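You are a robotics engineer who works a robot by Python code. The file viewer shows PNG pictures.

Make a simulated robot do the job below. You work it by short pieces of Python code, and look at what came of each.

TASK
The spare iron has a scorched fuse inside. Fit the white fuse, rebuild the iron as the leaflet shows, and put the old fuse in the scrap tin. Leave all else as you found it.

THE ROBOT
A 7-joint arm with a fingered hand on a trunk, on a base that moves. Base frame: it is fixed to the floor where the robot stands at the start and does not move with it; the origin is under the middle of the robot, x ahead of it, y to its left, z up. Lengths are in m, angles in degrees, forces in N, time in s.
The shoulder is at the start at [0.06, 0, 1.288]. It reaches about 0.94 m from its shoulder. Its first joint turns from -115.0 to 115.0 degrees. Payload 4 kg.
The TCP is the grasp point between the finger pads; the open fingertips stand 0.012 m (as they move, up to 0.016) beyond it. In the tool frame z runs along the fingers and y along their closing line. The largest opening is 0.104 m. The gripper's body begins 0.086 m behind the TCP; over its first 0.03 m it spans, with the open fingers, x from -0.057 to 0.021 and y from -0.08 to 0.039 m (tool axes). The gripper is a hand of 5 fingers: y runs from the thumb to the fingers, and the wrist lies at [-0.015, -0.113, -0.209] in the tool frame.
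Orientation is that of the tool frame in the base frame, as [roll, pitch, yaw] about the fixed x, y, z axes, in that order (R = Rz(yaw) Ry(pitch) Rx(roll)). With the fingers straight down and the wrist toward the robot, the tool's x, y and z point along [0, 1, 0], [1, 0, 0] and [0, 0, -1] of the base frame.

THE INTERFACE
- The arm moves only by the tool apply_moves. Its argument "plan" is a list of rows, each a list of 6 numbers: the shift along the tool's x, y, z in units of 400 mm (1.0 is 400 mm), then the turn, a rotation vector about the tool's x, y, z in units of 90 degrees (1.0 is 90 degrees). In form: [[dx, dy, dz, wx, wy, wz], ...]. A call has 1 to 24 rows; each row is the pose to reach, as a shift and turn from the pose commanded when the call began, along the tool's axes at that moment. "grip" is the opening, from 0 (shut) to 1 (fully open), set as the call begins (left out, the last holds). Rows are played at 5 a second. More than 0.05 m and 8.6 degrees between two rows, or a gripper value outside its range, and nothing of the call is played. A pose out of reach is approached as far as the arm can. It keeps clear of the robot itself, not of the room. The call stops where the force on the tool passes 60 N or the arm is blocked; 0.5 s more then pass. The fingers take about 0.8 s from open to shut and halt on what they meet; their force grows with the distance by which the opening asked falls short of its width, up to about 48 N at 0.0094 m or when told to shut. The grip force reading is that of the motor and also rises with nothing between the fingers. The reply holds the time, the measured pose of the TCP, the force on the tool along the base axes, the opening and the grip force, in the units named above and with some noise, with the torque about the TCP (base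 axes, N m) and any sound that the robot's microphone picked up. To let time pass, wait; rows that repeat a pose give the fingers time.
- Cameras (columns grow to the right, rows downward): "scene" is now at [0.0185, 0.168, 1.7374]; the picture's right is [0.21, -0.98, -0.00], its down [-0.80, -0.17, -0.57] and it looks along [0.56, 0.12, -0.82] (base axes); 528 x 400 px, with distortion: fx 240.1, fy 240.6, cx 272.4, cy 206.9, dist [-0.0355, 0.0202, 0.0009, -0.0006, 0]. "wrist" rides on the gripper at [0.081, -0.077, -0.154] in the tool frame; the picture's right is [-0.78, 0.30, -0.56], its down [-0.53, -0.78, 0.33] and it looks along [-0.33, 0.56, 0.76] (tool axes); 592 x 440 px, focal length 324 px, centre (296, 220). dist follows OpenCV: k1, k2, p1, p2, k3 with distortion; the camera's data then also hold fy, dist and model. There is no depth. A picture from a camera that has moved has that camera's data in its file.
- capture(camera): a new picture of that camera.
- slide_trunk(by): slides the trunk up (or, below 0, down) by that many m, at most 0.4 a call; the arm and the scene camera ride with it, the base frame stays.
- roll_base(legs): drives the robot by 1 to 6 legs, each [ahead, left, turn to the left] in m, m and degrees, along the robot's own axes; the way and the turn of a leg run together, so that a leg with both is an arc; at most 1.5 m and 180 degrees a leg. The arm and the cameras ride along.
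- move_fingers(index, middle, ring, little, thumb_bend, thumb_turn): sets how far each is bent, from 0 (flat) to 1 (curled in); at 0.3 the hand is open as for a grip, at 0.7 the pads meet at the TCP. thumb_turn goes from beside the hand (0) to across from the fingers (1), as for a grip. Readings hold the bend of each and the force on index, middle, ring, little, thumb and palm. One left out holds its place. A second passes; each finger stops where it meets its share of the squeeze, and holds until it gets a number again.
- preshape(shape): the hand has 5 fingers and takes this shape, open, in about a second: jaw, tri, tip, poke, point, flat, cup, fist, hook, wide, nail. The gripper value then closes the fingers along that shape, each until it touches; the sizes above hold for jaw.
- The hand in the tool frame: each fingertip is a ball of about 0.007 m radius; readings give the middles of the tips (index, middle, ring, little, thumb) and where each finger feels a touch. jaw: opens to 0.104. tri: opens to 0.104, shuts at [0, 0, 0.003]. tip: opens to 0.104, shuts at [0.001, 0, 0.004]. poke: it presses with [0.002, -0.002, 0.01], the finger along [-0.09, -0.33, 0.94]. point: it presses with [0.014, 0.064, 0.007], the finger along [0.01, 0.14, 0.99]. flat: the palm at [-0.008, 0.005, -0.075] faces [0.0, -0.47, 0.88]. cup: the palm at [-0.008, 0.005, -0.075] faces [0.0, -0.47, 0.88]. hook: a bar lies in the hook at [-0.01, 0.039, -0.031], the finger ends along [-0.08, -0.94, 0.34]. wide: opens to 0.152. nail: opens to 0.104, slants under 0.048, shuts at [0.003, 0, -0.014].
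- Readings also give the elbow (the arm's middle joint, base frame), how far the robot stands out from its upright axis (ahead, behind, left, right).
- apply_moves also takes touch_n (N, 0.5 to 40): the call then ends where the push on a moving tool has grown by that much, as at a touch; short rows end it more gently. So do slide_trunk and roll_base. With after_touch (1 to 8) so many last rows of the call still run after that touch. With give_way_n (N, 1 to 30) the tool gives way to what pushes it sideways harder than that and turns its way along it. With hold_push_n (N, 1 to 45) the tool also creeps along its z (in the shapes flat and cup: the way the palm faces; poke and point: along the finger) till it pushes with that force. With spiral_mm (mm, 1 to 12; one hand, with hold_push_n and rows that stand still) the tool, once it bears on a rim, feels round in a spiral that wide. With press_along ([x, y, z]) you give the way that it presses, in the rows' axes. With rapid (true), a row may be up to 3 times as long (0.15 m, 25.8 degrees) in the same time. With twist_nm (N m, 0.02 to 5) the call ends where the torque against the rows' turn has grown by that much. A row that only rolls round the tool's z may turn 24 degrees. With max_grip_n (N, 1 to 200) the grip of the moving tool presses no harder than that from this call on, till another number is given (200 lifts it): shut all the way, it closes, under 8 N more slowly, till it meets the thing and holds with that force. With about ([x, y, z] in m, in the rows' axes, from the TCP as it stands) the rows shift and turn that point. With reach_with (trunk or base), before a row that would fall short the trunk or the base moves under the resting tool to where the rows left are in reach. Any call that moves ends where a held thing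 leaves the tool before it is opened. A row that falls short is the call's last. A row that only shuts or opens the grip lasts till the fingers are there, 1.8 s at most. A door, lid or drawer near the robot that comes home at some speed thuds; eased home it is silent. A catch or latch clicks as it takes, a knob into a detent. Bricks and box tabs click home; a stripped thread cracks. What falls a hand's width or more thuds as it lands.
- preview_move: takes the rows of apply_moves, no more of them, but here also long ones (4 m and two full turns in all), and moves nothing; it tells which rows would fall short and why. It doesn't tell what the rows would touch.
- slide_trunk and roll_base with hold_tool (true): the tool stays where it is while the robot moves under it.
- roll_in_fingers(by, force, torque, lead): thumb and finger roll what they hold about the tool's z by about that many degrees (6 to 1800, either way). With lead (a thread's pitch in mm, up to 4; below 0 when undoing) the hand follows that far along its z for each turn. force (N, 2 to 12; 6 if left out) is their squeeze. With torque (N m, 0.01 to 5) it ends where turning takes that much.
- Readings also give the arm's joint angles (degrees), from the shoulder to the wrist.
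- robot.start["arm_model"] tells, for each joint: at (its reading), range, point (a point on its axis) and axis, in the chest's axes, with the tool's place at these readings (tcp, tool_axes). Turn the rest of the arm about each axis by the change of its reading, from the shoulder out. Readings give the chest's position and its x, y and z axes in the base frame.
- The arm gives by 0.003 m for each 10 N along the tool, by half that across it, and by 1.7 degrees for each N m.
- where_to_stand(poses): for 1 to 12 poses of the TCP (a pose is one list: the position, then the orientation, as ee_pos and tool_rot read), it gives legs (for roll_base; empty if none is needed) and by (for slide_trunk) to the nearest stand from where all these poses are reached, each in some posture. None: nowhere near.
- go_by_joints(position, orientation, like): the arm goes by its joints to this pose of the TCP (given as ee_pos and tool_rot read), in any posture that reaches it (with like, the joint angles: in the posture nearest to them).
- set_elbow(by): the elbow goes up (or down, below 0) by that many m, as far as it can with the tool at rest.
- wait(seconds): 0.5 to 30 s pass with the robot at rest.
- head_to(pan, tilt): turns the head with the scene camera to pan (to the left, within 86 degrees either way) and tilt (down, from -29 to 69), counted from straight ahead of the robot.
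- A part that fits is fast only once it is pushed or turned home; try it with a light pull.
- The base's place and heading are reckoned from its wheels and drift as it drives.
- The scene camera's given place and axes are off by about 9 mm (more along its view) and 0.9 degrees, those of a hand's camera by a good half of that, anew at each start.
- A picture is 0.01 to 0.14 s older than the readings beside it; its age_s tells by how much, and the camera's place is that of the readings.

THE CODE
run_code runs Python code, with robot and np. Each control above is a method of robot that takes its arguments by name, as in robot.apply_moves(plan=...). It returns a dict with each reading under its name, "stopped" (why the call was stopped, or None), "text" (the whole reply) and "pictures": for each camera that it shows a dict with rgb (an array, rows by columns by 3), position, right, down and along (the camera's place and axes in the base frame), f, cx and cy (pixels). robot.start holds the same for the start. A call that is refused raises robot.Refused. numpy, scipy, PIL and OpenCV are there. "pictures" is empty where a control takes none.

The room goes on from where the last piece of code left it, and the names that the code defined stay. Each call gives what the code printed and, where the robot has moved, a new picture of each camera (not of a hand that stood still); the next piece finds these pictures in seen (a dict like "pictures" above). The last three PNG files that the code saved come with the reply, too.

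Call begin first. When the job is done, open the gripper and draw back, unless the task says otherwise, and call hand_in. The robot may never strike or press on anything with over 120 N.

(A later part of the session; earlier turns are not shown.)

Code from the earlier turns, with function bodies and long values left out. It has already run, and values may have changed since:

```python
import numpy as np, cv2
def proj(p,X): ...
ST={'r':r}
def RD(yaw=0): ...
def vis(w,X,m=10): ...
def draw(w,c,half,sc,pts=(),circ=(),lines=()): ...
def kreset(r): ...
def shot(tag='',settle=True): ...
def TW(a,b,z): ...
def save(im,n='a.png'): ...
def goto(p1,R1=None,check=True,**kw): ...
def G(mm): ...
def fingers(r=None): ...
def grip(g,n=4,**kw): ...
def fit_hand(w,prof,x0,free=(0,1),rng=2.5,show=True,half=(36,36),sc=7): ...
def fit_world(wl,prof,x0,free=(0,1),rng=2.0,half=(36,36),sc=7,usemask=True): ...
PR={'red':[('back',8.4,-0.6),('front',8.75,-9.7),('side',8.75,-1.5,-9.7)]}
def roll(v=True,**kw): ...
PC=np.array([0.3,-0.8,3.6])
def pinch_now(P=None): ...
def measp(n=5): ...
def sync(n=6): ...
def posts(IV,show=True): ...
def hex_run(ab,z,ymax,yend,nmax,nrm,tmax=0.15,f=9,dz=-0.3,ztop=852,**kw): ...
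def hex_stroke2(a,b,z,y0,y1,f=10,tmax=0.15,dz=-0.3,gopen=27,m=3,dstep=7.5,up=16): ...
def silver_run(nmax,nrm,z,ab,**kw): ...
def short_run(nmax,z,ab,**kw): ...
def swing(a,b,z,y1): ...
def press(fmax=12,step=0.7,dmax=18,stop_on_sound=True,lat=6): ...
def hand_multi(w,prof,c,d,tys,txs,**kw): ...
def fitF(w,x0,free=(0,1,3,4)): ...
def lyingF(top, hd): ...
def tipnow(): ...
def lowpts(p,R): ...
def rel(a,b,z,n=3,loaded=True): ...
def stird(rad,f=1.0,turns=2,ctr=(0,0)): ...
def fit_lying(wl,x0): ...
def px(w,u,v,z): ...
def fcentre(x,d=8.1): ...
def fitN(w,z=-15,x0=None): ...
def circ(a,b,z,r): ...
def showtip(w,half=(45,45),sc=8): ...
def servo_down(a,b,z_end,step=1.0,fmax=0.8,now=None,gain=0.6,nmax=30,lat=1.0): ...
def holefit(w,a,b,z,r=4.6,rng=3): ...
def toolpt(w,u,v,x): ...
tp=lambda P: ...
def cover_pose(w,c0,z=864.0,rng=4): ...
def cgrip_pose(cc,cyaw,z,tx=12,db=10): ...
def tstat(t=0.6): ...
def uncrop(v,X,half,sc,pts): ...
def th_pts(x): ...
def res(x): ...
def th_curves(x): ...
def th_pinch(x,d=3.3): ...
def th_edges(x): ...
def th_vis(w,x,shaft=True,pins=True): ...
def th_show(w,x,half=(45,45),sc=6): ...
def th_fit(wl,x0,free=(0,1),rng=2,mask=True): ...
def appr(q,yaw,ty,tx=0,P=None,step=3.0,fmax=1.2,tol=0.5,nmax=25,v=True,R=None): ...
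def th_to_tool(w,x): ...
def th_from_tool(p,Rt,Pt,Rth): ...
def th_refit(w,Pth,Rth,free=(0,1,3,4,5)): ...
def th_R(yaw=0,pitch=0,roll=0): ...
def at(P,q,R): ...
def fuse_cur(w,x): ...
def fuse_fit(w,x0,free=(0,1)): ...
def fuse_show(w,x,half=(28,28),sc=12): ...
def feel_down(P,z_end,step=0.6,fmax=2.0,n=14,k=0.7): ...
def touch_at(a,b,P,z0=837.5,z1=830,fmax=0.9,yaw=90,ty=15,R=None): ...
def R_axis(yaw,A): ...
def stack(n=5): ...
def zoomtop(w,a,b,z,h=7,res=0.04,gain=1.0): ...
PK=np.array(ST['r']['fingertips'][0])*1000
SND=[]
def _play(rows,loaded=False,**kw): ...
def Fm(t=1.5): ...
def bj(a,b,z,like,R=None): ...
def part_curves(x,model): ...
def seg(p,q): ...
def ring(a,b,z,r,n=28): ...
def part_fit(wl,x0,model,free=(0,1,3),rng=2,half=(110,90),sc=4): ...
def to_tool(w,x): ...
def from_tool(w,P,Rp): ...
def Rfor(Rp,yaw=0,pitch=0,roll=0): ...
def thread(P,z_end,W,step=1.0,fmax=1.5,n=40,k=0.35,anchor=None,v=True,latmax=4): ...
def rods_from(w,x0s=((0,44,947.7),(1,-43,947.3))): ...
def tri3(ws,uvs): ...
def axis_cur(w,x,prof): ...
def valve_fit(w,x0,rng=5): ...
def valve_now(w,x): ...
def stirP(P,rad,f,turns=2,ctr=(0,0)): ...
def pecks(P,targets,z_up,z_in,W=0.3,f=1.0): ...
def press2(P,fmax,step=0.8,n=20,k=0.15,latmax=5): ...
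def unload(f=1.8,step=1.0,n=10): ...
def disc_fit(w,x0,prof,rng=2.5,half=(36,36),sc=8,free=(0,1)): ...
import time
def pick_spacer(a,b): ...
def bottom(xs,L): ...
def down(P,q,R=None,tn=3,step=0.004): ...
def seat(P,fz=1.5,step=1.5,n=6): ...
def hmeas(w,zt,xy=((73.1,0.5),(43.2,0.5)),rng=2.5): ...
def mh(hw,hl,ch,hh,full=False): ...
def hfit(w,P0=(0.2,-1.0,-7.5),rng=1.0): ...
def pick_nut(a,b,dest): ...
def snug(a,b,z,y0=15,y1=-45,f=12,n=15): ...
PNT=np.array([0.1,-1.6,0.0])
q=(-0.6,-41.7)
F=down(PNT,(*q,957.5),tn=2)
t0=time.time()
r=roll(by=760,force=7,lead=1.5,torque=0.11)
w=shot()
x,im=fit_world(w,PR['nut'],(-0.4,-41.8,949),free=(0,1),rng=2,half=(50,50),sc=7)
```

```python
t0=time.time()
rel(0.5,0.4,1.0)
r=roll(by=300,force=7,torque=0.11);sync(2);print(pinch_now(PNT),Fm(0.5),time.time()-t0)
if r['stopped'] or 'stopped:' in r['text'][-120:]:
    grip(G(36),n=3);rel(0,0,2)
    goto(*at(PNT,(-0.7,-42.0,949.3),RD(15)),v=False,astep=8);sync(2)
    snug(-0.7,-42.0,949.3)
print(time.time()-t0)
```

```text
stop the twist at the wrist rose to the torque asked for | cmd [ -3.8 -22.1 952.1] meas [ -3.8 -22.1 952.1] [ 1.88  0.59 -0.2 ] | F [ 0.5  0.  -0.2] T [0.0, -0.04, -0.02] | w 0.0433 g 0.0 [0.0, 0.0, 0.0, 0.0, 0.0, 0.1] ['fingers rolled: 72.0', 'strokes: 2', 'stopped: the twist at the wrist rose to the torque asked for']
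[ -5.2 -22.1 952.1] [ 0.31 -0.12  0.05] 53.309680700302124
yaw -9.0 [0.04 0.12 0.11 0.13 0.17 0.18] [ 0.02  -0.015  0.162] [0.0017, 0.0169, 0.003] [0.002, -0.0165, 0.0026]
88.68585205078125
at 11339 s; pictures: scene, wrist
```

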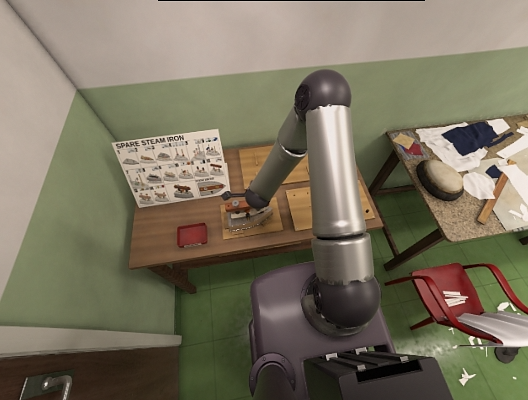

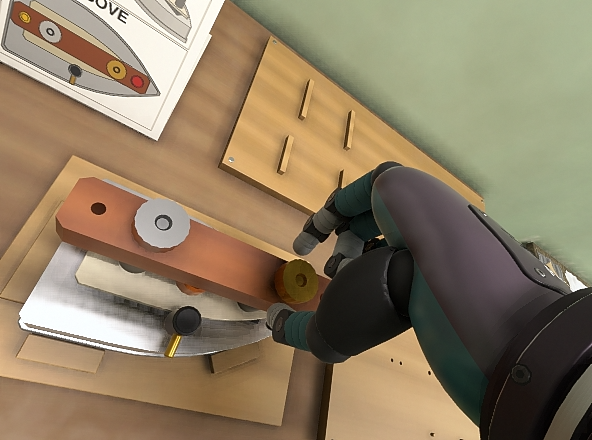

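```python
t0=time.time()
print(SND[-4:]);print(r['text'][-420:])
grip(G(40),n=2);p=pinch_now((0,0,0));goto(TW(p[0],p[1],985),None,v=False)
def iron_meas(w):
    out=[];ii=[]
    for prof,x0,hf,sc in ((PR['nut'],(-0.9,44.5,949),(32,32),4),(PR['nut'],(-0.7,-42,949),(32,32),4),([('full',3.2,0)],(-1.2,74.6,935.3),(16,16),8),([('full',4.2,0)],(-0.3,-72,935.3),(16,16),8)):
        if vis(w,TW(*x0),8): x,im=fit_world(w,prof,x0,rng=4,half=hf,sc=sc,usemask=False);ii.append(im);out.append(x);print(x)
        else: out.append(None)
    return out,np.hstack(ii)
goto(TW(30,-75,990),RD(0),v=False);sync(3);wH=shot();o,im=iron_meas(wH);save(im,'a.png')
print(time.time()-t0)
```

```text
[(10463.8, 'heard: snap'), (10657.0, 'heard: snap')]
nk travel left (down, up): [-0.892, 0.098]
robot x, y, heading: [0.2027, 0.2309, -14.5]
stands out: [0.544, 0.276, 0.276, 0.276]
chest position: [0.2039, 0.2314, 1.3132]
chest axes: [[0.9672, -0.2541, -0.0016], [0.2541, 0.9672, -0.0008], [0.0018, 0.0004, 1.0]]
head pan, tilt: [-10.0, 60.1]
stops so far: 1, the hardest at 65 N
fingers rolled: 72.0
strokes: 2
stopped: the twist at the wrist rose to the torque asked for
[ -0.32  43.37 949.  ]
[  0.02 -43.39 949.  ]
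[ -0.2 -73.7 935.3]
25.576425790786743
at 11344 s; pictures: scene, wrist, a.png
```

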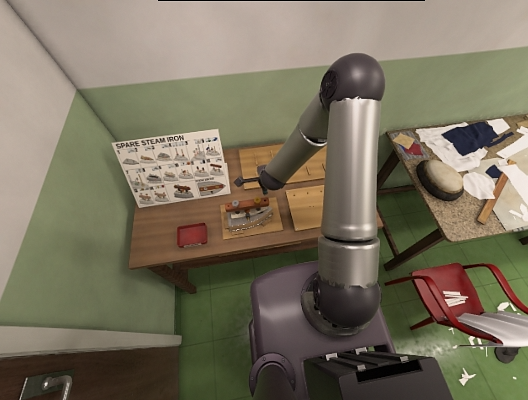

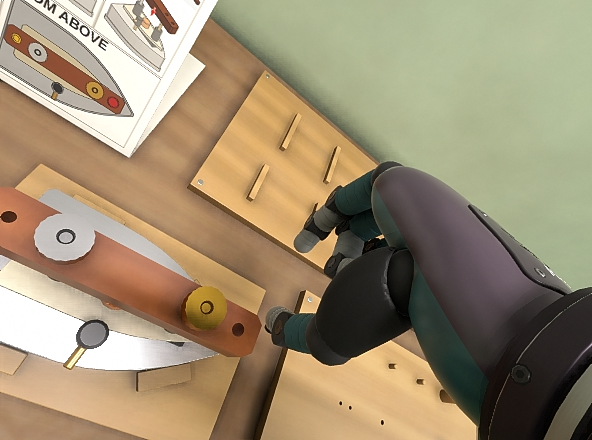

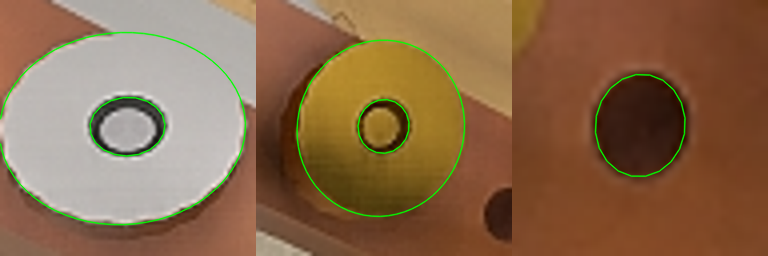

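```python
t0=time.time()
print(PR['yel'],PR['red'])
goto(TW(10,30,990),RD(0),v=False);sync(3);wY=shot();o,im0=iron_meas(wY)
goto(TW(-30,-300,990),RD(0),v=False)
goto(TW(-48,-500,880),RD(0),v=False);sync(3);w=shot();ii=[]
x,im=fit_world(w,PR['yel'],(-64.3,-473.6,812.6),rng=3,half=(25,25),sc=9);print(x);ii.append(im)
x,im=fit_world(w,PR['red'],(5.8,-473.6,822.3),rng=3,half=(25,25),sc=9);print(x);ii.append(im)
save(np.hstack(ii),'a.png');save(im0,'b.png');print(time.time()-t0)
```

```text
[('front', 6.75, 0), ('side', 6.75, 0, 10), ('back', 6.3, 11.5)] [('back', 8.4, -0.6), ('front', 8.75, -9.7), ('side', 8.75, -1.5, -9.7)]
[ -0.26  43.98 949.  ]
[ -1.14  73.37 935.3 ]
[ -62.82 -472.99  812.6 ]
[   6.75 -472.92  822.3 ]
33.27370262145996
at 11355 s; pictures: scene, wrist, a.png, b.png
```

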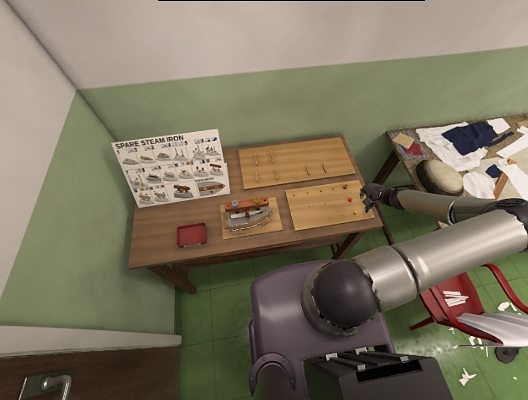

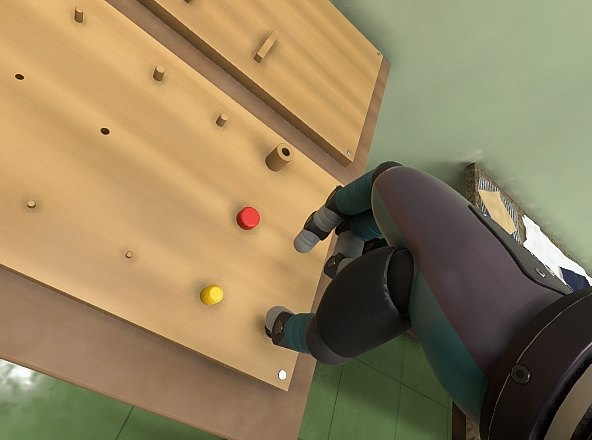

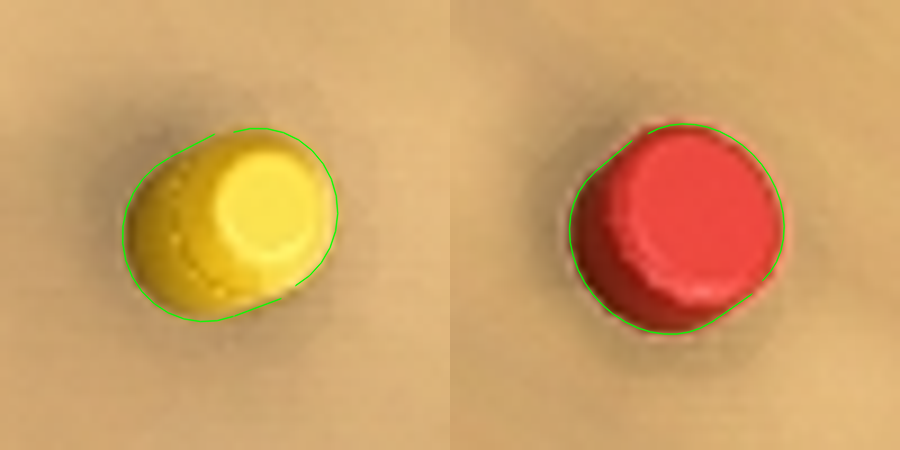

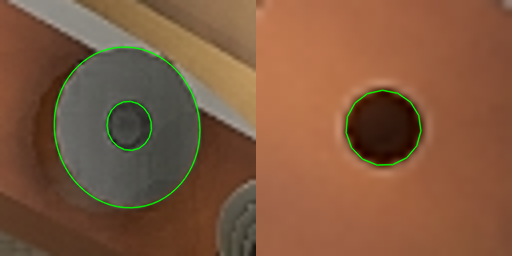

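```python
t0=time.time()
def pick_small(a,b,zc,op,cl,f):
    grip(G(op),n=3)
    goto(*at(PC,(a,b,850),RD(0)),v=False);sync(2)
    goto(*at(PC,(a,b,834),RD(0)),v=False);sync(3)
    down(PC,(a,b,zc),tn=2.5)
    for i in range(2):
        e=np.array([a,b,zc])-pinch_now(PC)
        if np.linalg.norm(e)>0.7: rel(*e);sync(2);print(pinch_now(PC))
    return shot()
w=pick_small(-62.8,-473.2,822.2,24,6,7)
x,im=fit_world(w,PR['yel'],(-62.8,-473.2,812.6),rng=2,half=(40,40),sc=8);print(x,to_tool(w,np.r_[x,0,0,0])[0]);fingers();save(im,'a.png');print(time.time()-t0)
```

```text
down [ -63.3 -472.5  822.6] [ 0.2 -0.2  1.7] None 14s
[ -63.2 -473.8  822.6]
[ -62.6 -473.1  822.7]
[ -62.44 -473.79  812.6 ] [-0.4064 -0.6511 13.6784]
  tips [[0.6, 20.1, 3.6], [-8.8, -4.5, -47.3], [-1.5, -20.6, 3.3]] w 0.0252 g 0.1 [1.3, 0.0, 0.0, 0.0, 1.2, 0.0] ['touch: [[0.003, 0.0209, 0.0121], -, -, -, [0.0024, -0.0234, 0.0117]]']
24.692453384399414
at 11368 s; pictures: scene, wrist, a.png
```

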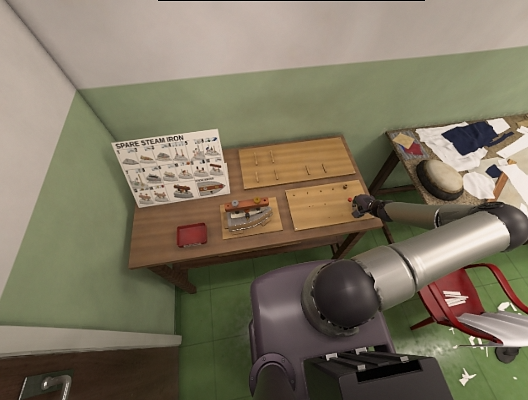

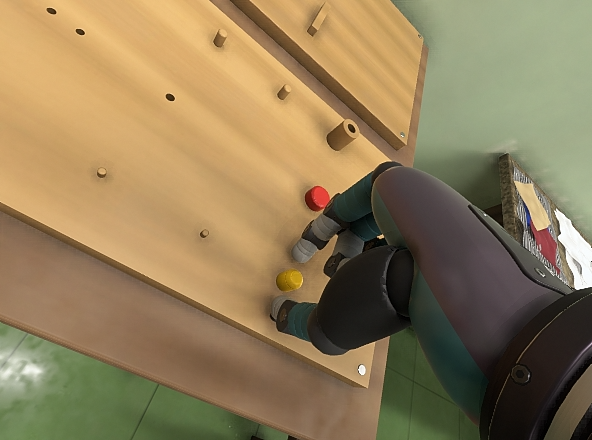

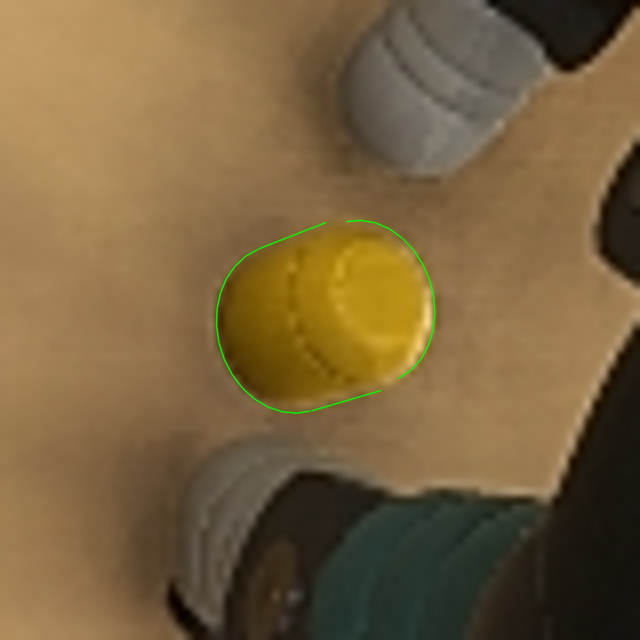

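```python
t0=time.time()
rel(0,0,0.7);grip(G(6),n=9,max_grip_n=7);print(Fm(0.5));fingers()
for dz in (3,4,5,8): rel(0,0,dz)
print(Fm(0.5));sync(2);w=shot();x,im=fit_hand(w,PR['yel'],(0.3,-1,12.5,0,0),free=(0,1),half=(36,36),sc=8);print(x);fingers()
save(im,'a.png');print(time.time()-t0)
```

```text
[-0.06  0.34  1.4 ]
  tips [[0.9, 10.8, 3.9], [-7.3, -3.9, -54.3], [-0.6, -12.7, 2.7]] w 0.0101 g 3.1 [3.9, 0.0, 0.1, 0.0, 3.2, 0.1] ['touch: [[0.0023, 0.0076, 0.0056], -, -, -, [0.0003, -0.0078, 0.005]]']
[ 0.16 -0.44  0.09]
[ 0.23 -1.22 12.5   0.    0.  ]
  tips [[0.4, 12.0, 4.2], [-7.3, -3.9, -54.3], [-0.6, -12.7, 2.7]] w 0.01 g 2.7 [2.5, 0.0, 0.0, 0.0, 2.5, 0.0] ['touch: [[0.0007, 0.0064, 0.0049], -, -, -, [-0.0001, -0.0069, 0.0029]]']
20.13453698158264
at 11377 s; pictures: scene, wrist, a.png
```

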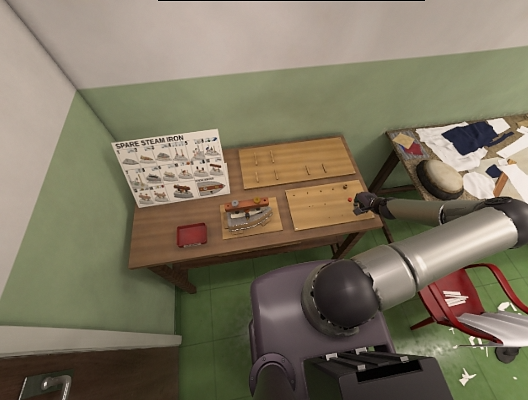

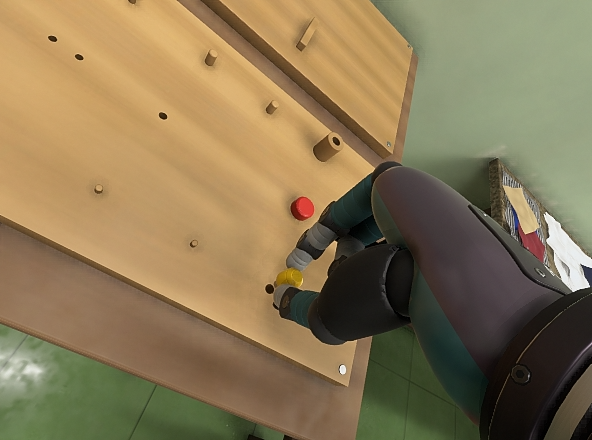

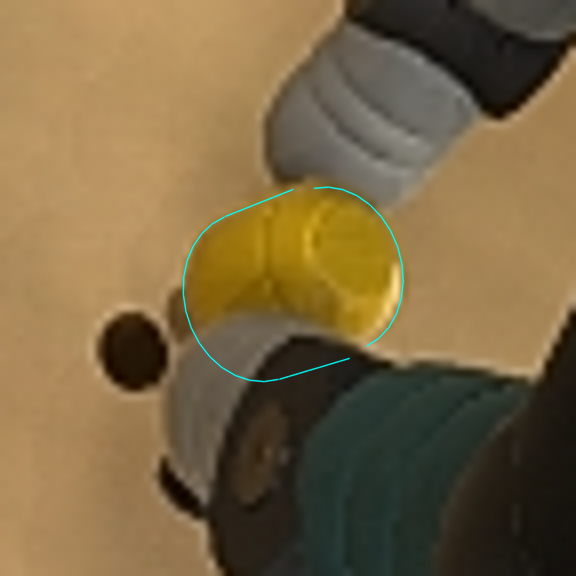

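```python
t0=time.time()
grip(G(3),n=6,max_grip_n=6);fingers()
goto(TW(-62,-473,870),RD(0),v=False);w=shot();x,im=fit_hand(w,PR['yel'],(0.3,-1,12.5,0,0),free=(0,1),half=(36,36),sc=8);print(x)
goto(TW(-50,-400,995),RD(0),v=False)
goto(TW(-1,20,995),RD(0),v=False)
goto(TW(3,58,975),RD(0),v=False);sync(3);w=shot();fingers()
x2,im2=fit_hand(w,PR['yel'],x,free=(0,1),half=(36,36),sc=8);print(x2)
xh,imh=fit_world(w,[('full',3.2,0)],(-1,73.5,935.3),rng=2,half=(36,36),sc=8,usemask=False);print(xh)
save(np.hstack([im,im2,imh]),'a.png');print(time.time()-t0)
```

```text
tips [[0.4, 12.0, 4.2], [-7.3, -3.9, -54.3], [-0.6, -12.7, 2.7]] w 0.01 g 3.2 [2.5, 0.0, 0.0, 0.0, 2.5, 0.0] ['touch: [[0.0016, 0.0058, 0.0042], -, -, -, [0.0, -0.0072, 0.0032]]']
[ 0.19 -1.05 12.5   0.    0.  ]
  tips [[0.4, 12.0, 4.2], [-7.3, -3.9, -54.3], [0.4, -12.6, 2.2]] w 0.013 g 3.4 [2.4, 0.0, 0.1, 0.1, 2.3, 0.1] ['touch: [[0.0009, 0.0066, 0.0033], -, -, -, [0.0, -0.0066, 0.0031]]']
[-0.31 -0.69 12.5   0.    0.  ]
[ -1.88  72.81 935.3 ]
27.029844999313354
at 11389 s; pictures: scene, wrist, a.png
```

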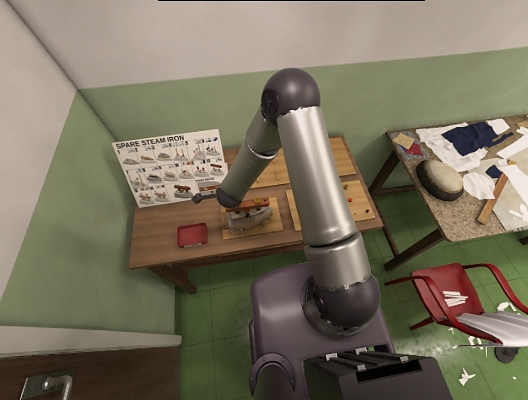

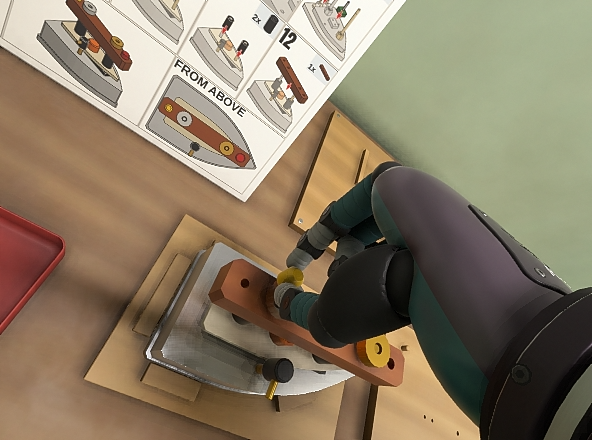

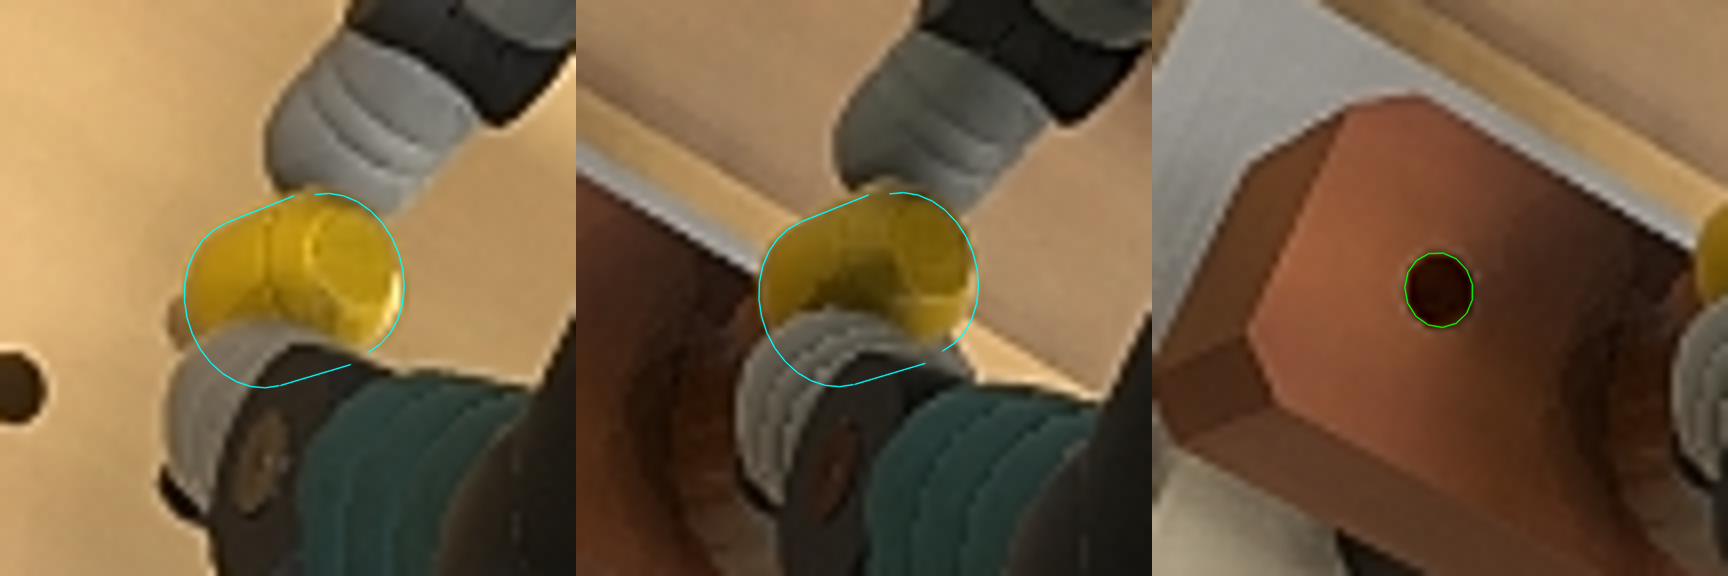

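```python
t0=time.time()
PY=np.array([0.1,-1.0,22.5]);q=(-1.3,73.2)
goto(*at(PY,(*q,948),RD(0)),v=False);sync(2)
goto(*at(PY,(*q,941),RD(0)),v=False);sync(3);w=shot()
xh,imh=fit_world(w,[('full',3.2,0)],(*q,935.3),rng=1.5,half=(36,36),sc=8,usemask=False);print(xh,pinch_now(PY))
e=np.r_[q,938]-pinch_now(PY);rel(*e)
why=thread(PY,930,0.05,step=1.2,fmax=1.0,n=7,anchor=q)
w=shot();x2,im2=fit_hand(w,PR['yel'],(0.1,-1,12.5,0,0),free=(0,1),half=(36,36),sc=8);print(x2);fingers()
save(np.hstack([imh,im2]),'a.png');print(time.time()-t0)
```

```text
[ -0.99  73.36 935.3 ] [ -1.1  73.7 941. ]
  force 
   [ -2.   73.7 938.2][ 0.   0.1 -0.2]
   [ -1.   72.6 936.9][-0.2  0.5  0.2]
   [ -2.   71.9 935. ][ 0.1 -0.  -0.1]
   [ -1.2  74.5 934.3][-0.5  0.2  0.2]
   [ -0.3  73.5 932.7][ 0.3 -0.1  1.3]
[-0.3  -0.34 12.5   0.    0.  ]
  tips [[0.4, 12.0, 4.2], [-7.3, -3.9, -54.3], [-0.8, -12.8, 3.7]] w 0.0109 g 2.5 [2.4, 0.1, 0.0, 0.0, 2.5, 0.1] ['touch: [[0.0004, 0.0074, 0.004], -, -, -, [0.0001, -0.0058, 0.0038]]']
64.01916265487671
at 11420 s; pictures: scene, wrist, a.png
```

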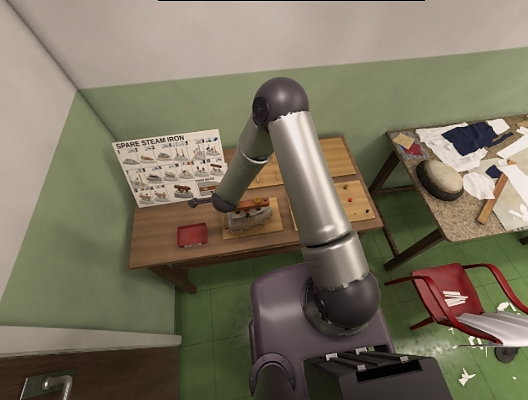

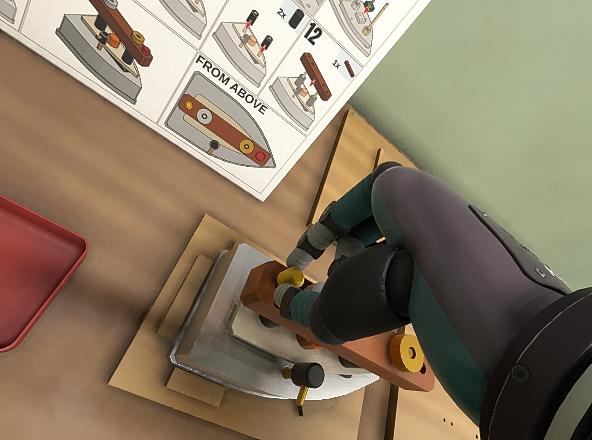

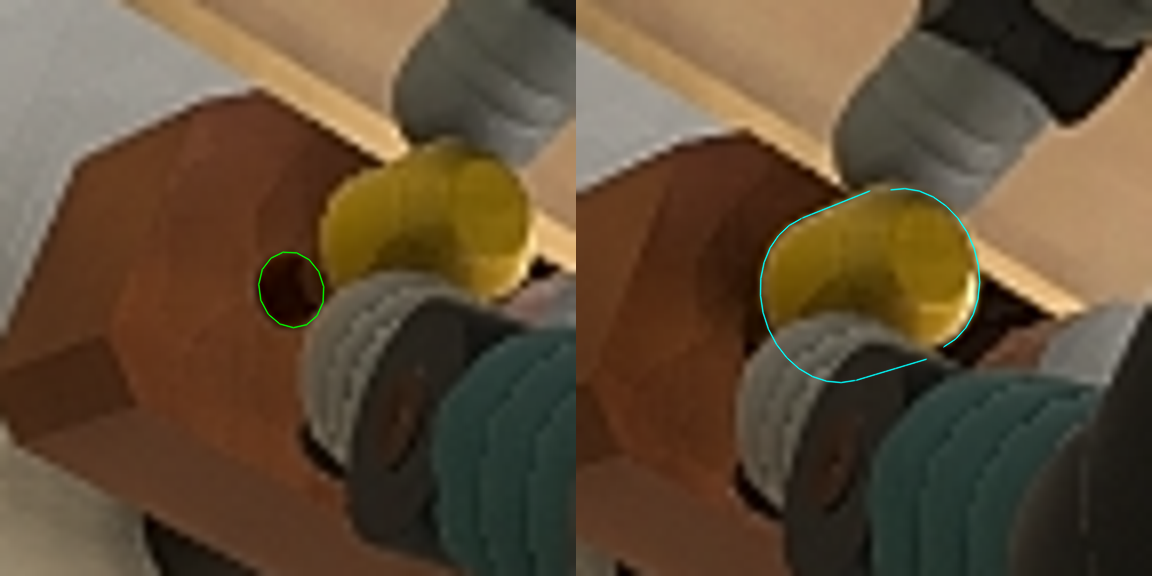

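```python
t0=time.time()
rel(-0.6,0,0)
res=press2(PY,3.5,step=1.0,n=5);print(res)
w=shot();x2,im2=fit_hand(w,PR['yel'],(0.1,-1,12.5,0,0),free=(0,1),half=(36,36),sc=8);print(x2);fingers()
g=dict(w);g['rgb']=(255*(w['rgb']/255.)**0.55).astype(np.uint8)
cs=part_curves(np.r_[-1.1,73.3,935.3,0,0,0],[ring(0,0,0,3.2),ring(0,0,0,6.75)])
im3=draw(g,proj(w,TW(-1.1,73.3,942)),(36,36),8,lines=[(proj(w,Q),(0,255,0)) for Q in cs])
save(np.hstack([im2,im3]),'a.png');print(time.time()-t0)
```

```text
[ -1.5  73.8 932.2] [-0.1  0.  -0.1] [2.4, 0.0, 0.0, 0.0, 2.3, 0.0]
   [ -1.4  74.6 931.4] [0.1 0.3 0. ] [2.4, 0.0, 0.1, 0.0, 2.3, 0.0]
   [ -1.7  73.7 929.9] [-0.1 -0.  -0.2] [2.4, 0.0, 0.0, 0.0, 2.4, 0.0]
   [ -1.1  74.2 929.5] [ 0.1 -0.4 -0.1] [2.3, 0.1, 0.0, 0.0, 2.3, 0.0]
   [ -0.7  73.8 928.5] [ 0.3 -0.4 -0.4] [2.4, 0.0, 0.0, 0.1, 2.4, 0.1]
None
[-0.18 -0.27 12.5   0.    0.  ]
  tips [[0.4, 12.0, 4.2], [-7.3, -3.9, -54.3], [-0.8, -12.8, 3.7]] w 0.0109 g 3.3 [2.4, 0.0, 0.0, 0.0, 2.3, 0.0] ['touch: [[-0.0004, 0.0072, 0.0036], -, -, -, [0.0003, -0.0066, 0.0027]]']
50.47754192352295
at 11435 s; pictures: scene, wrist, a.png
```

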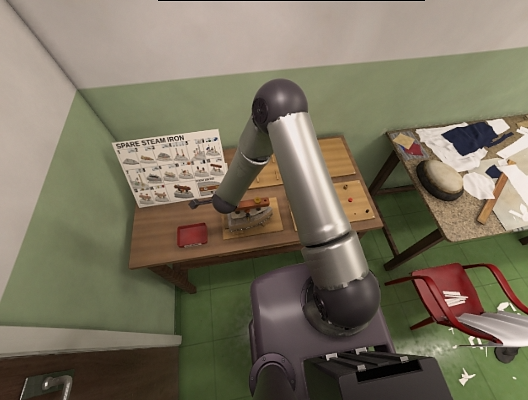

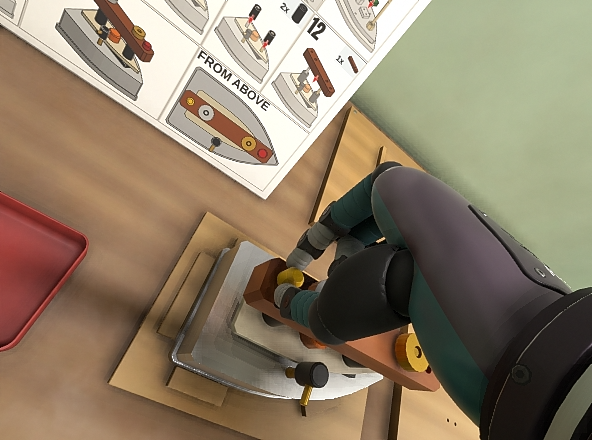

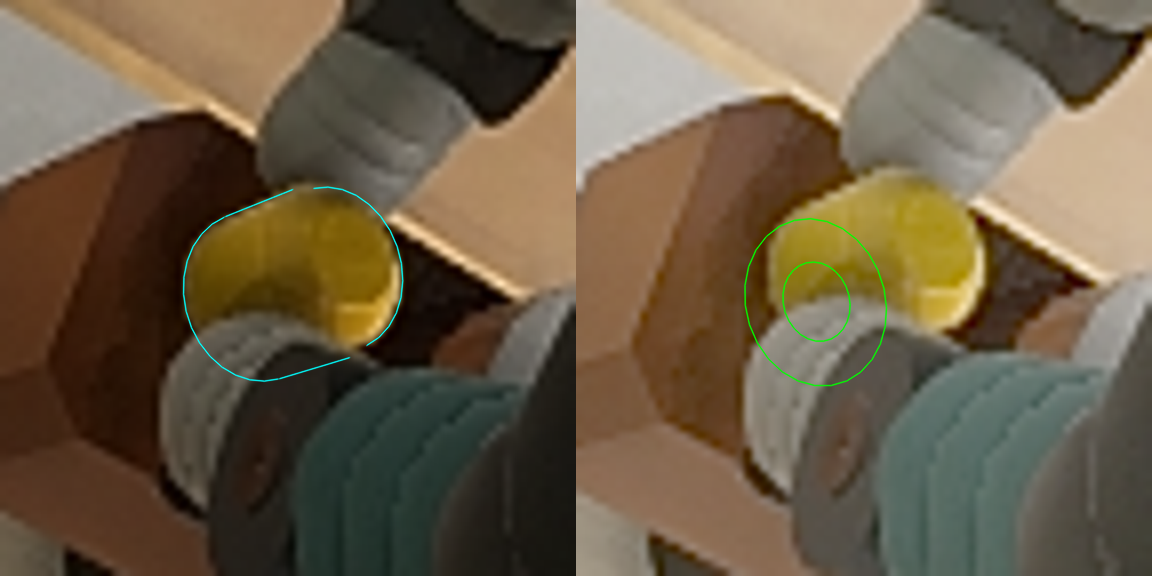

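```python
t0=time.time()
res=press2(PY,2.0,step=1.3,n=2);print(res)
grip(G(24),n=4);p=pinch_now((0,0,0));goto(TW(p[0],p[1],985),None,v=False)
goto(TW(10,45,985),RD(0),v=False);sync(3);w=shot()
x,im=fit_world(w,PR['yel'],(-1.1,73.4,937),free=(0,1),rng=2,half=(30,30),sc=9,usemask=False);print(x)
r=robot.preshape(shape='poke');kreset(r);sync(2);print(ST['r']['fingertips'],PK)
save(im,'a.png');print(time.time()-t0)
```

```text
[ -1.1  73.5 926.3] [0.6 0.  0.2] [2.4, 0.0, 0.0, 0.0, 2.4, 0.0]
   [ -2.2  73.5 925.7] [ 0.2 -0.1  0.3] [2.4, 0.1, 0.1, 0.1, 2.3, 0.1]
None
[ -1.62  74.41 937.  ]
[[0.0024, 0.0007, 0.0036], [-0.0086, -0.0041, -0.0472], [-0.0248, -0.0071, -0.0547], [-0.0374, -0.0082, -0.0617], [0.0061, -0.0033, -0.0408]] [2.  0.3 3.2]
33.173805952072144
at 11449 s; pictures: scene, wrist, a.png
```

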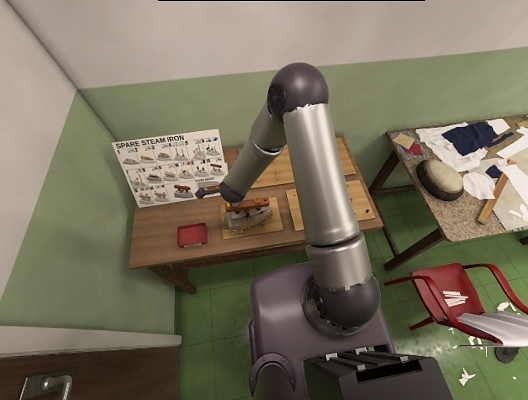

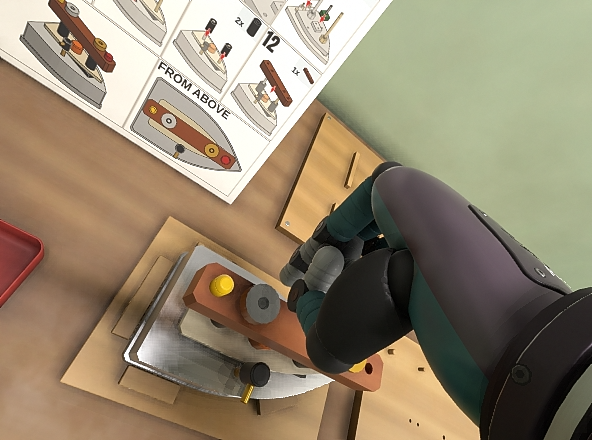

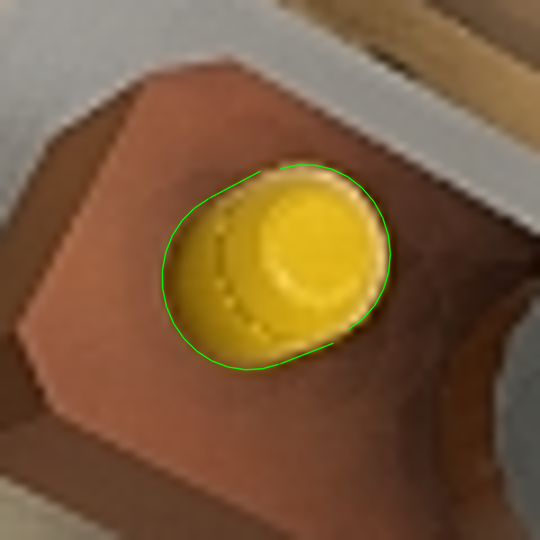

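```python
t0=time.time()
q=(-1.2,73.6)
goto(*at(PK,(*q,975),RD(0)),v=False);sync(2)
goto(*at(PK,(*q,966),RD(0)),v=False);sync(2)
down(PK,(*q,961),tn=2)
res=press2(PK,15,step=1.2,n=10);print(res,time.time()-t0)
```

```text
down [ -0.7  74.3 960.4] [-0.3 -0.1 -0.3] None 11s
   [ -1.6  74.3 960.6] [ 0.1 -0.1  0.2] [0.0, 0.0, 0.0, 0.1, 0.0, 0.1]
   [ -1.   74.8 958.2] [0.2 0.1 0.1] [0.0, 0.0, 0.1, 0.0, 0.0, 0.1]
   [ -1.1  74.8 957.5] [-0.3  0.2 -0.2] [0.0, 0.0, 0.1, 0.0, 0.1, 0.0]
  >> 11464.2 heard: snap
   [ -0.4  73.9 957.6] [0.4 0.6 2.9] [3.2, 0.0, 0.0, 0.1, 0.0, 0.0]
sound 32.0245795249939
at 11466 s; pictures: scene, wrist
```

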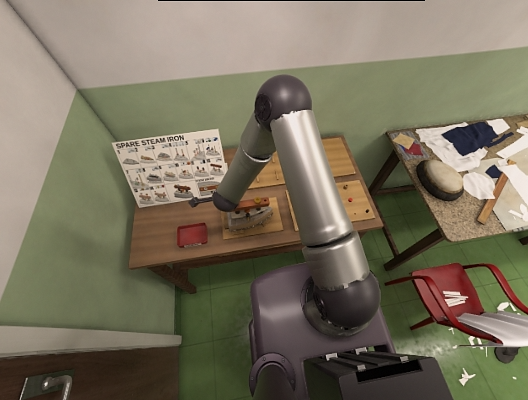

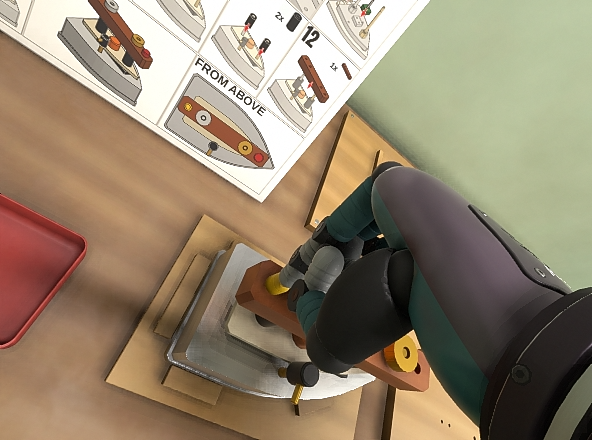

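```python
t0=time.time()
res=press2(PK,7,step=1.2,n=3)
rel(0,0,6);p=pinch_now((0,0,0));goto(TW(p[0],p[1],995),None,v=False)
r=robot.preshape(shape='tip');kreset(r);grip(G(30),n=3)
goto(TW(0,-250,995),RD(0),v=False)
goto(TW(6,-473,900),RD(0),v=False)
w=pick_small(6.4,-473.4,823.0,28,8,7)
x,im=fit_world(w,PR['red'],(6.4,-473.4,823.3),rng=2,half=(40,40),sc=8);print(x,to_tool(w,np.r_[x,0,0,0])[0]);fingers();print(Fm(0.5));save(im,'a.png');print(time.time()-t0)
```

```text
[ -1.2  75.  955.2] [ 1.2 -0.6  3.9] [4.5, 0.0, 0.2, 0.0, 0.1, 0.0]
   [ -3.8  75.6 957. ] [-4.5  0.8  7.8] [12.0, 0.1, 0.1, 0.0, 0.0, 0.0]
  [track reset] [ 1.1429 -1.8924 -3.194 ]
  down [   6.3 -473.4  823.2] [-0.3  0.3  0.2] None 46s
[   7.03 -473.15  823.3 ] [ 0.5035 -0.1115  3.4755]
  tips [[0.2, 20.7, 3.7], [-8.6, -4.1, -47.2], [-0.2, -22.0, 3.1]] w 0.0289 g 0.0 [0.0, 0.0, 0.0, 0.1, 0.0, 0.1] []
[-0.09 -0.01  0.41]
50.09728765487671
at 11493 s; pictures: scene, wrist, a.png
```

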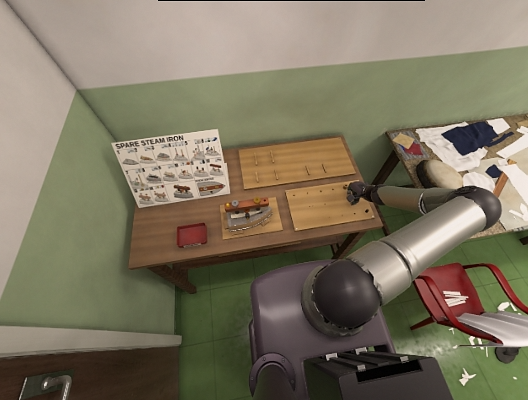

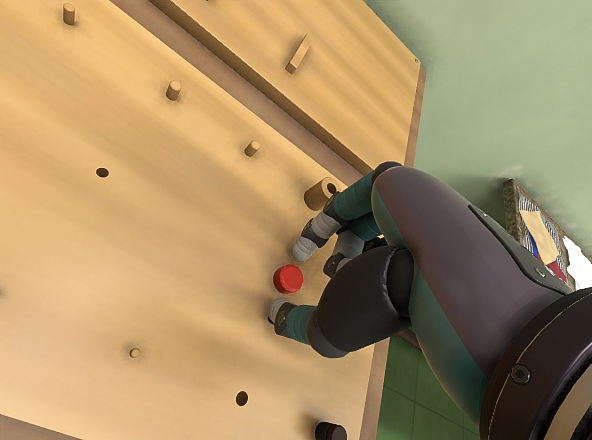

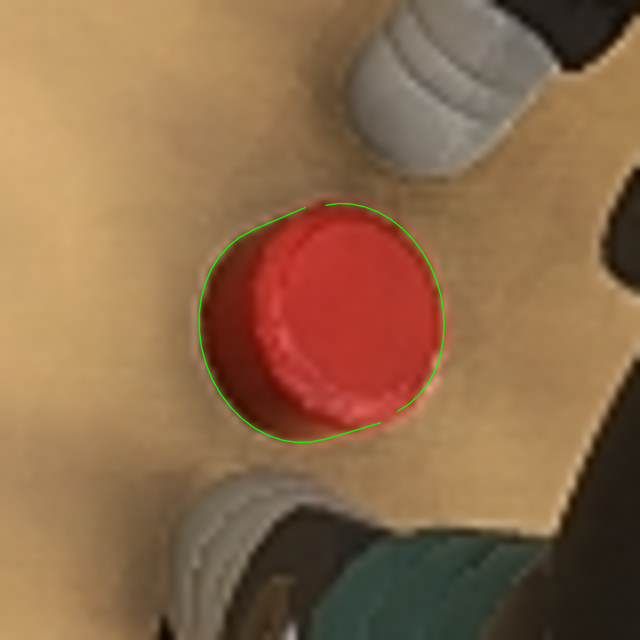

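```python
t0=time.time()
rel(0,0,-0.6);print(Fm(0.5));grip(G(9),n=9,max_grip_n=7);print(Fm(0.5));fingers()
for dz in (3,4,5,8): rel(0,0,dz)
print(Fm(0.5));sync(2);w=shot();x,im=fit_hand(w,PR['red'],(0.3,-1,3,0,0),free=(0,1),half=(36,36),sc=8);print(x);fingers()
save(im,'a.png');print(time.time()-t0)
```

```text
[ 0.25 -0.04 -0.15]
[1.01 0.26 0.  ]
  tips [[0.1, 13.0, 4.4], [-8.9, -2.9, -58.2], [-0.5, -14.4, 3.2]] w 0.0143 g 7.2 [6.0, 0.1, 0.0, 0.1, 5.4, 0.1] ['touch: [[0.0005, 0.0083, 0.0031], -, -, -, [-0.0003, -0.0095, 0.0031]]']
[-0.2   0.18 -0.02]
[ 1.2  -1.27  3.    0.    0.  ]
  tips [[1.5, 12.2, 4.1], [-8.9, -2.9, -58.2], [1.2, -14.9, 3.0]] w 0.0147 g 7.3 [5.7, 0.0, 0.0, 0.0, 5.9, 0.0] ['touch: [[0.0014, 0.0089, 0.0046], -, -, -, [0.0004, -0.0109, 0.003]]']
19.075748205184937
at 11502 s; pictures: scene, wrist, a.png
```

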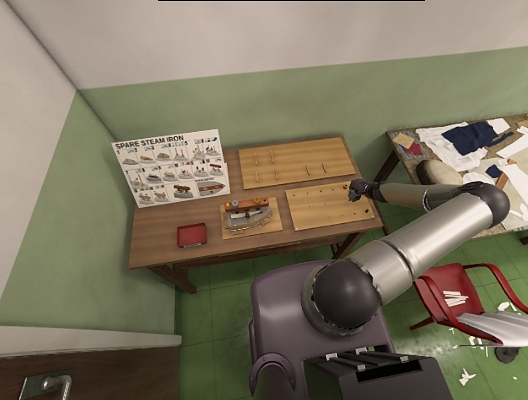

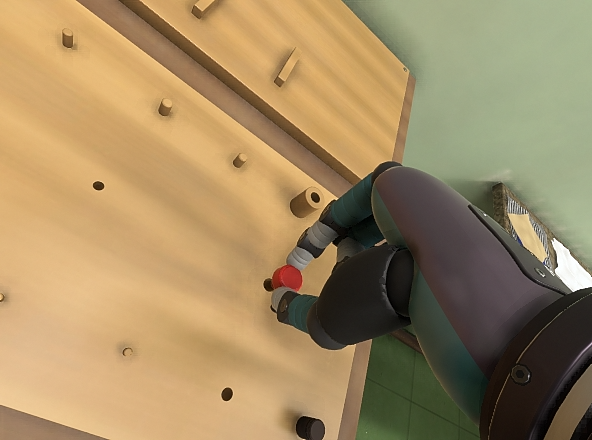

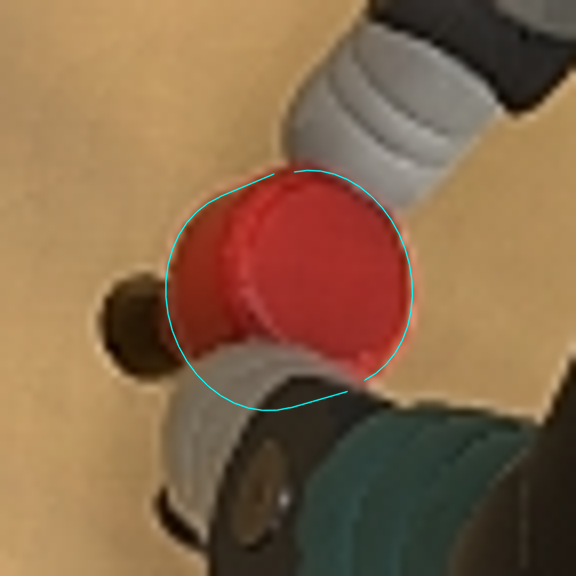

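```python
t0=time.time()
goto(TW(6,-473,900),RD(0),v=False)
goto(TW(0,-300,990),RD(0),v=False)
goto(TW(8,-92,975),RD(0),v=False);sync(3);w=shot();fingers()
x2,im2=fit_hand(w,PR['red'],x,free=(0,1),half=(36,36),sc=8);print(x2)
x3,im3=fit_hand(w,PR['red'],x2,free=(0,1,3,4),half=(36,36),sc=8);print(x3)
o,imh=iron_meas(w)
save(np.hstack([im2,im3]),'a.png');save(imh,'b.png');print(time.time()-t0)
```

```text
tips [[1.5, 12.2, 4.1], [-8.9, -2.9, -58.2], [1.2, -14.9, 3.0]] w 0.0136 g 7.1 [5.7, 0.0, 0.0, 0.0, 5.8, 0.0] ['touch: [[0.0016, 0.0077, 0.0038], -, -, -, [0.0013, -0.0087, 0.0029]]']
[ 1.14 -1.02  3.    0.    0.  ]
[ 2.04 -2.2   3.   -8.11 -8.1 ]
[ -0.91  43.4  949.  ]
[ -0.56 -43.37 949.  ]
[ -0.92 -73.77 935.3 ]
44.5872118473053
at 11510 s; pictures: scene, wrist, a.png, b.png
```

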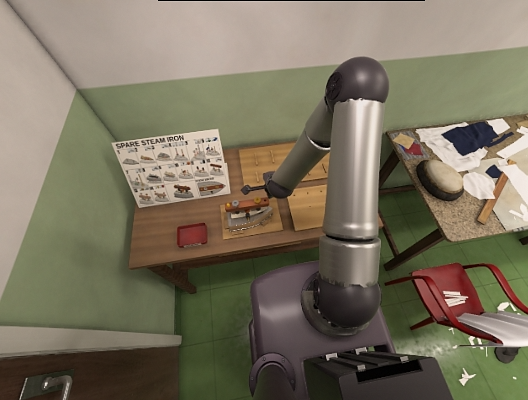

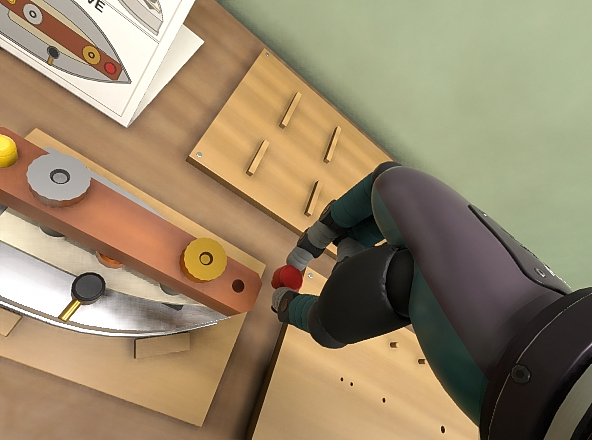

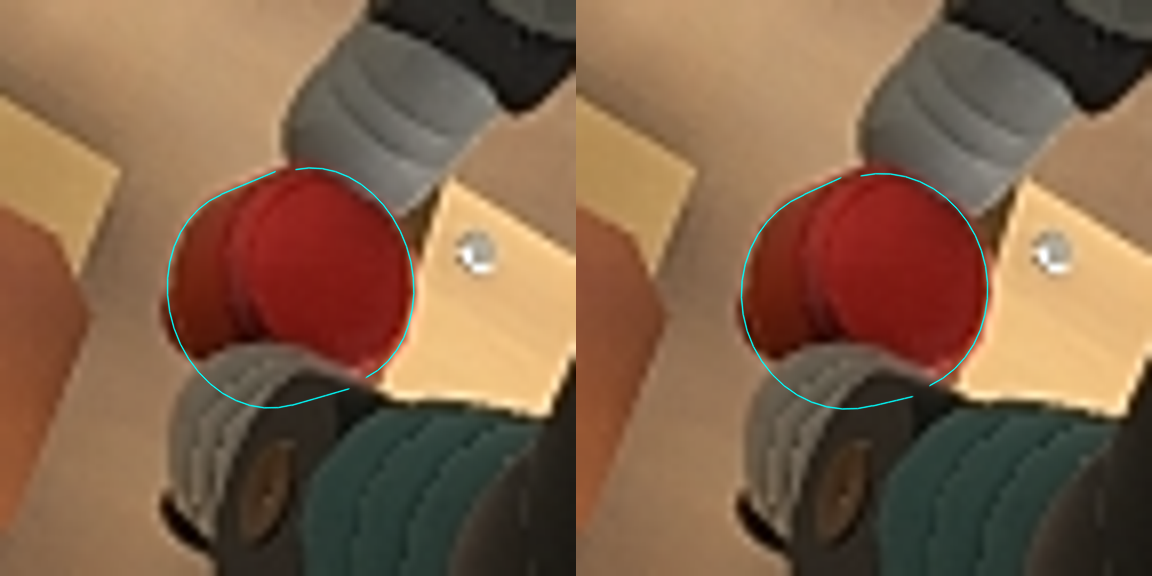

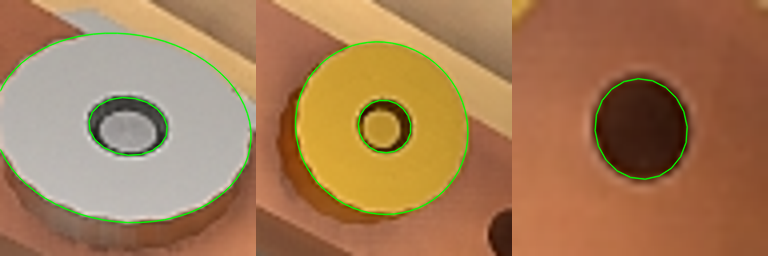

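```python
t0=time.time()
PRB=np.array([1.15,-1.1,22.5]);q=(-0.7,-73.7)
goto(*at(PRB,(*q,950),RD(0)),v=False);sync(2)
goto(*at(PRB,(*q,941),RD(0)),v=False);sync(3);print(pinch_now(PRB))
e=np.r_[q,937.5]-pinch_now(PRB);rel(*e)
why=thread(PRB,926.5,0.05,step=1.6,fmax=1.3,n=9,anchor=q)
w=shot();x2,im2=fit_hand(w,PR['red'],(1.15,-1.1,3,0,0),free=(0,1),half=(36,36),sc=8);print(x2);fingers()
save(im2,'a.png');print(time.time()-t0)
```

```text
[ -0.4 -72.  942. ]
  end 
   [ -0.3 -74.2 936.6][ 0.   0.1 -0.7]
   [ -1.  -74.7 934.3][-0.1  0.   0. ]
   [ -0.8 -74.  932.9][ 0.1 -0.2 -0.1]
   [ -0.7 -73.1 931.1][ 0.6 -0.4  0.1]
   [ -1.6 -73.8 929.1][0.7 0.5 0.2]
   [ -0.8 -73.9 927.7][ 0.1 -0.7  0.2]
   [ -0.6 -72.8 925.9][ 0.2 -0.   0.1]
[ 0.31 -0.85  3.    0.    0.  ]
  tips [[0.8, 12.6, 4.0], [-8.9, -2.9, -58.2], [0.2, -15.6, 2.5]] w 0.0141 g 7.4 [6.2, 0.0, 0.1, 0.0, 5.7, 0.1] ['touch: [[0.0011, 0.0081, 0.0037], -, -, -, [0.0012, -0.0101, 0.0031]]']
92.60811638832092
at 11552 s; pictures: scene, wrist, a.png
```

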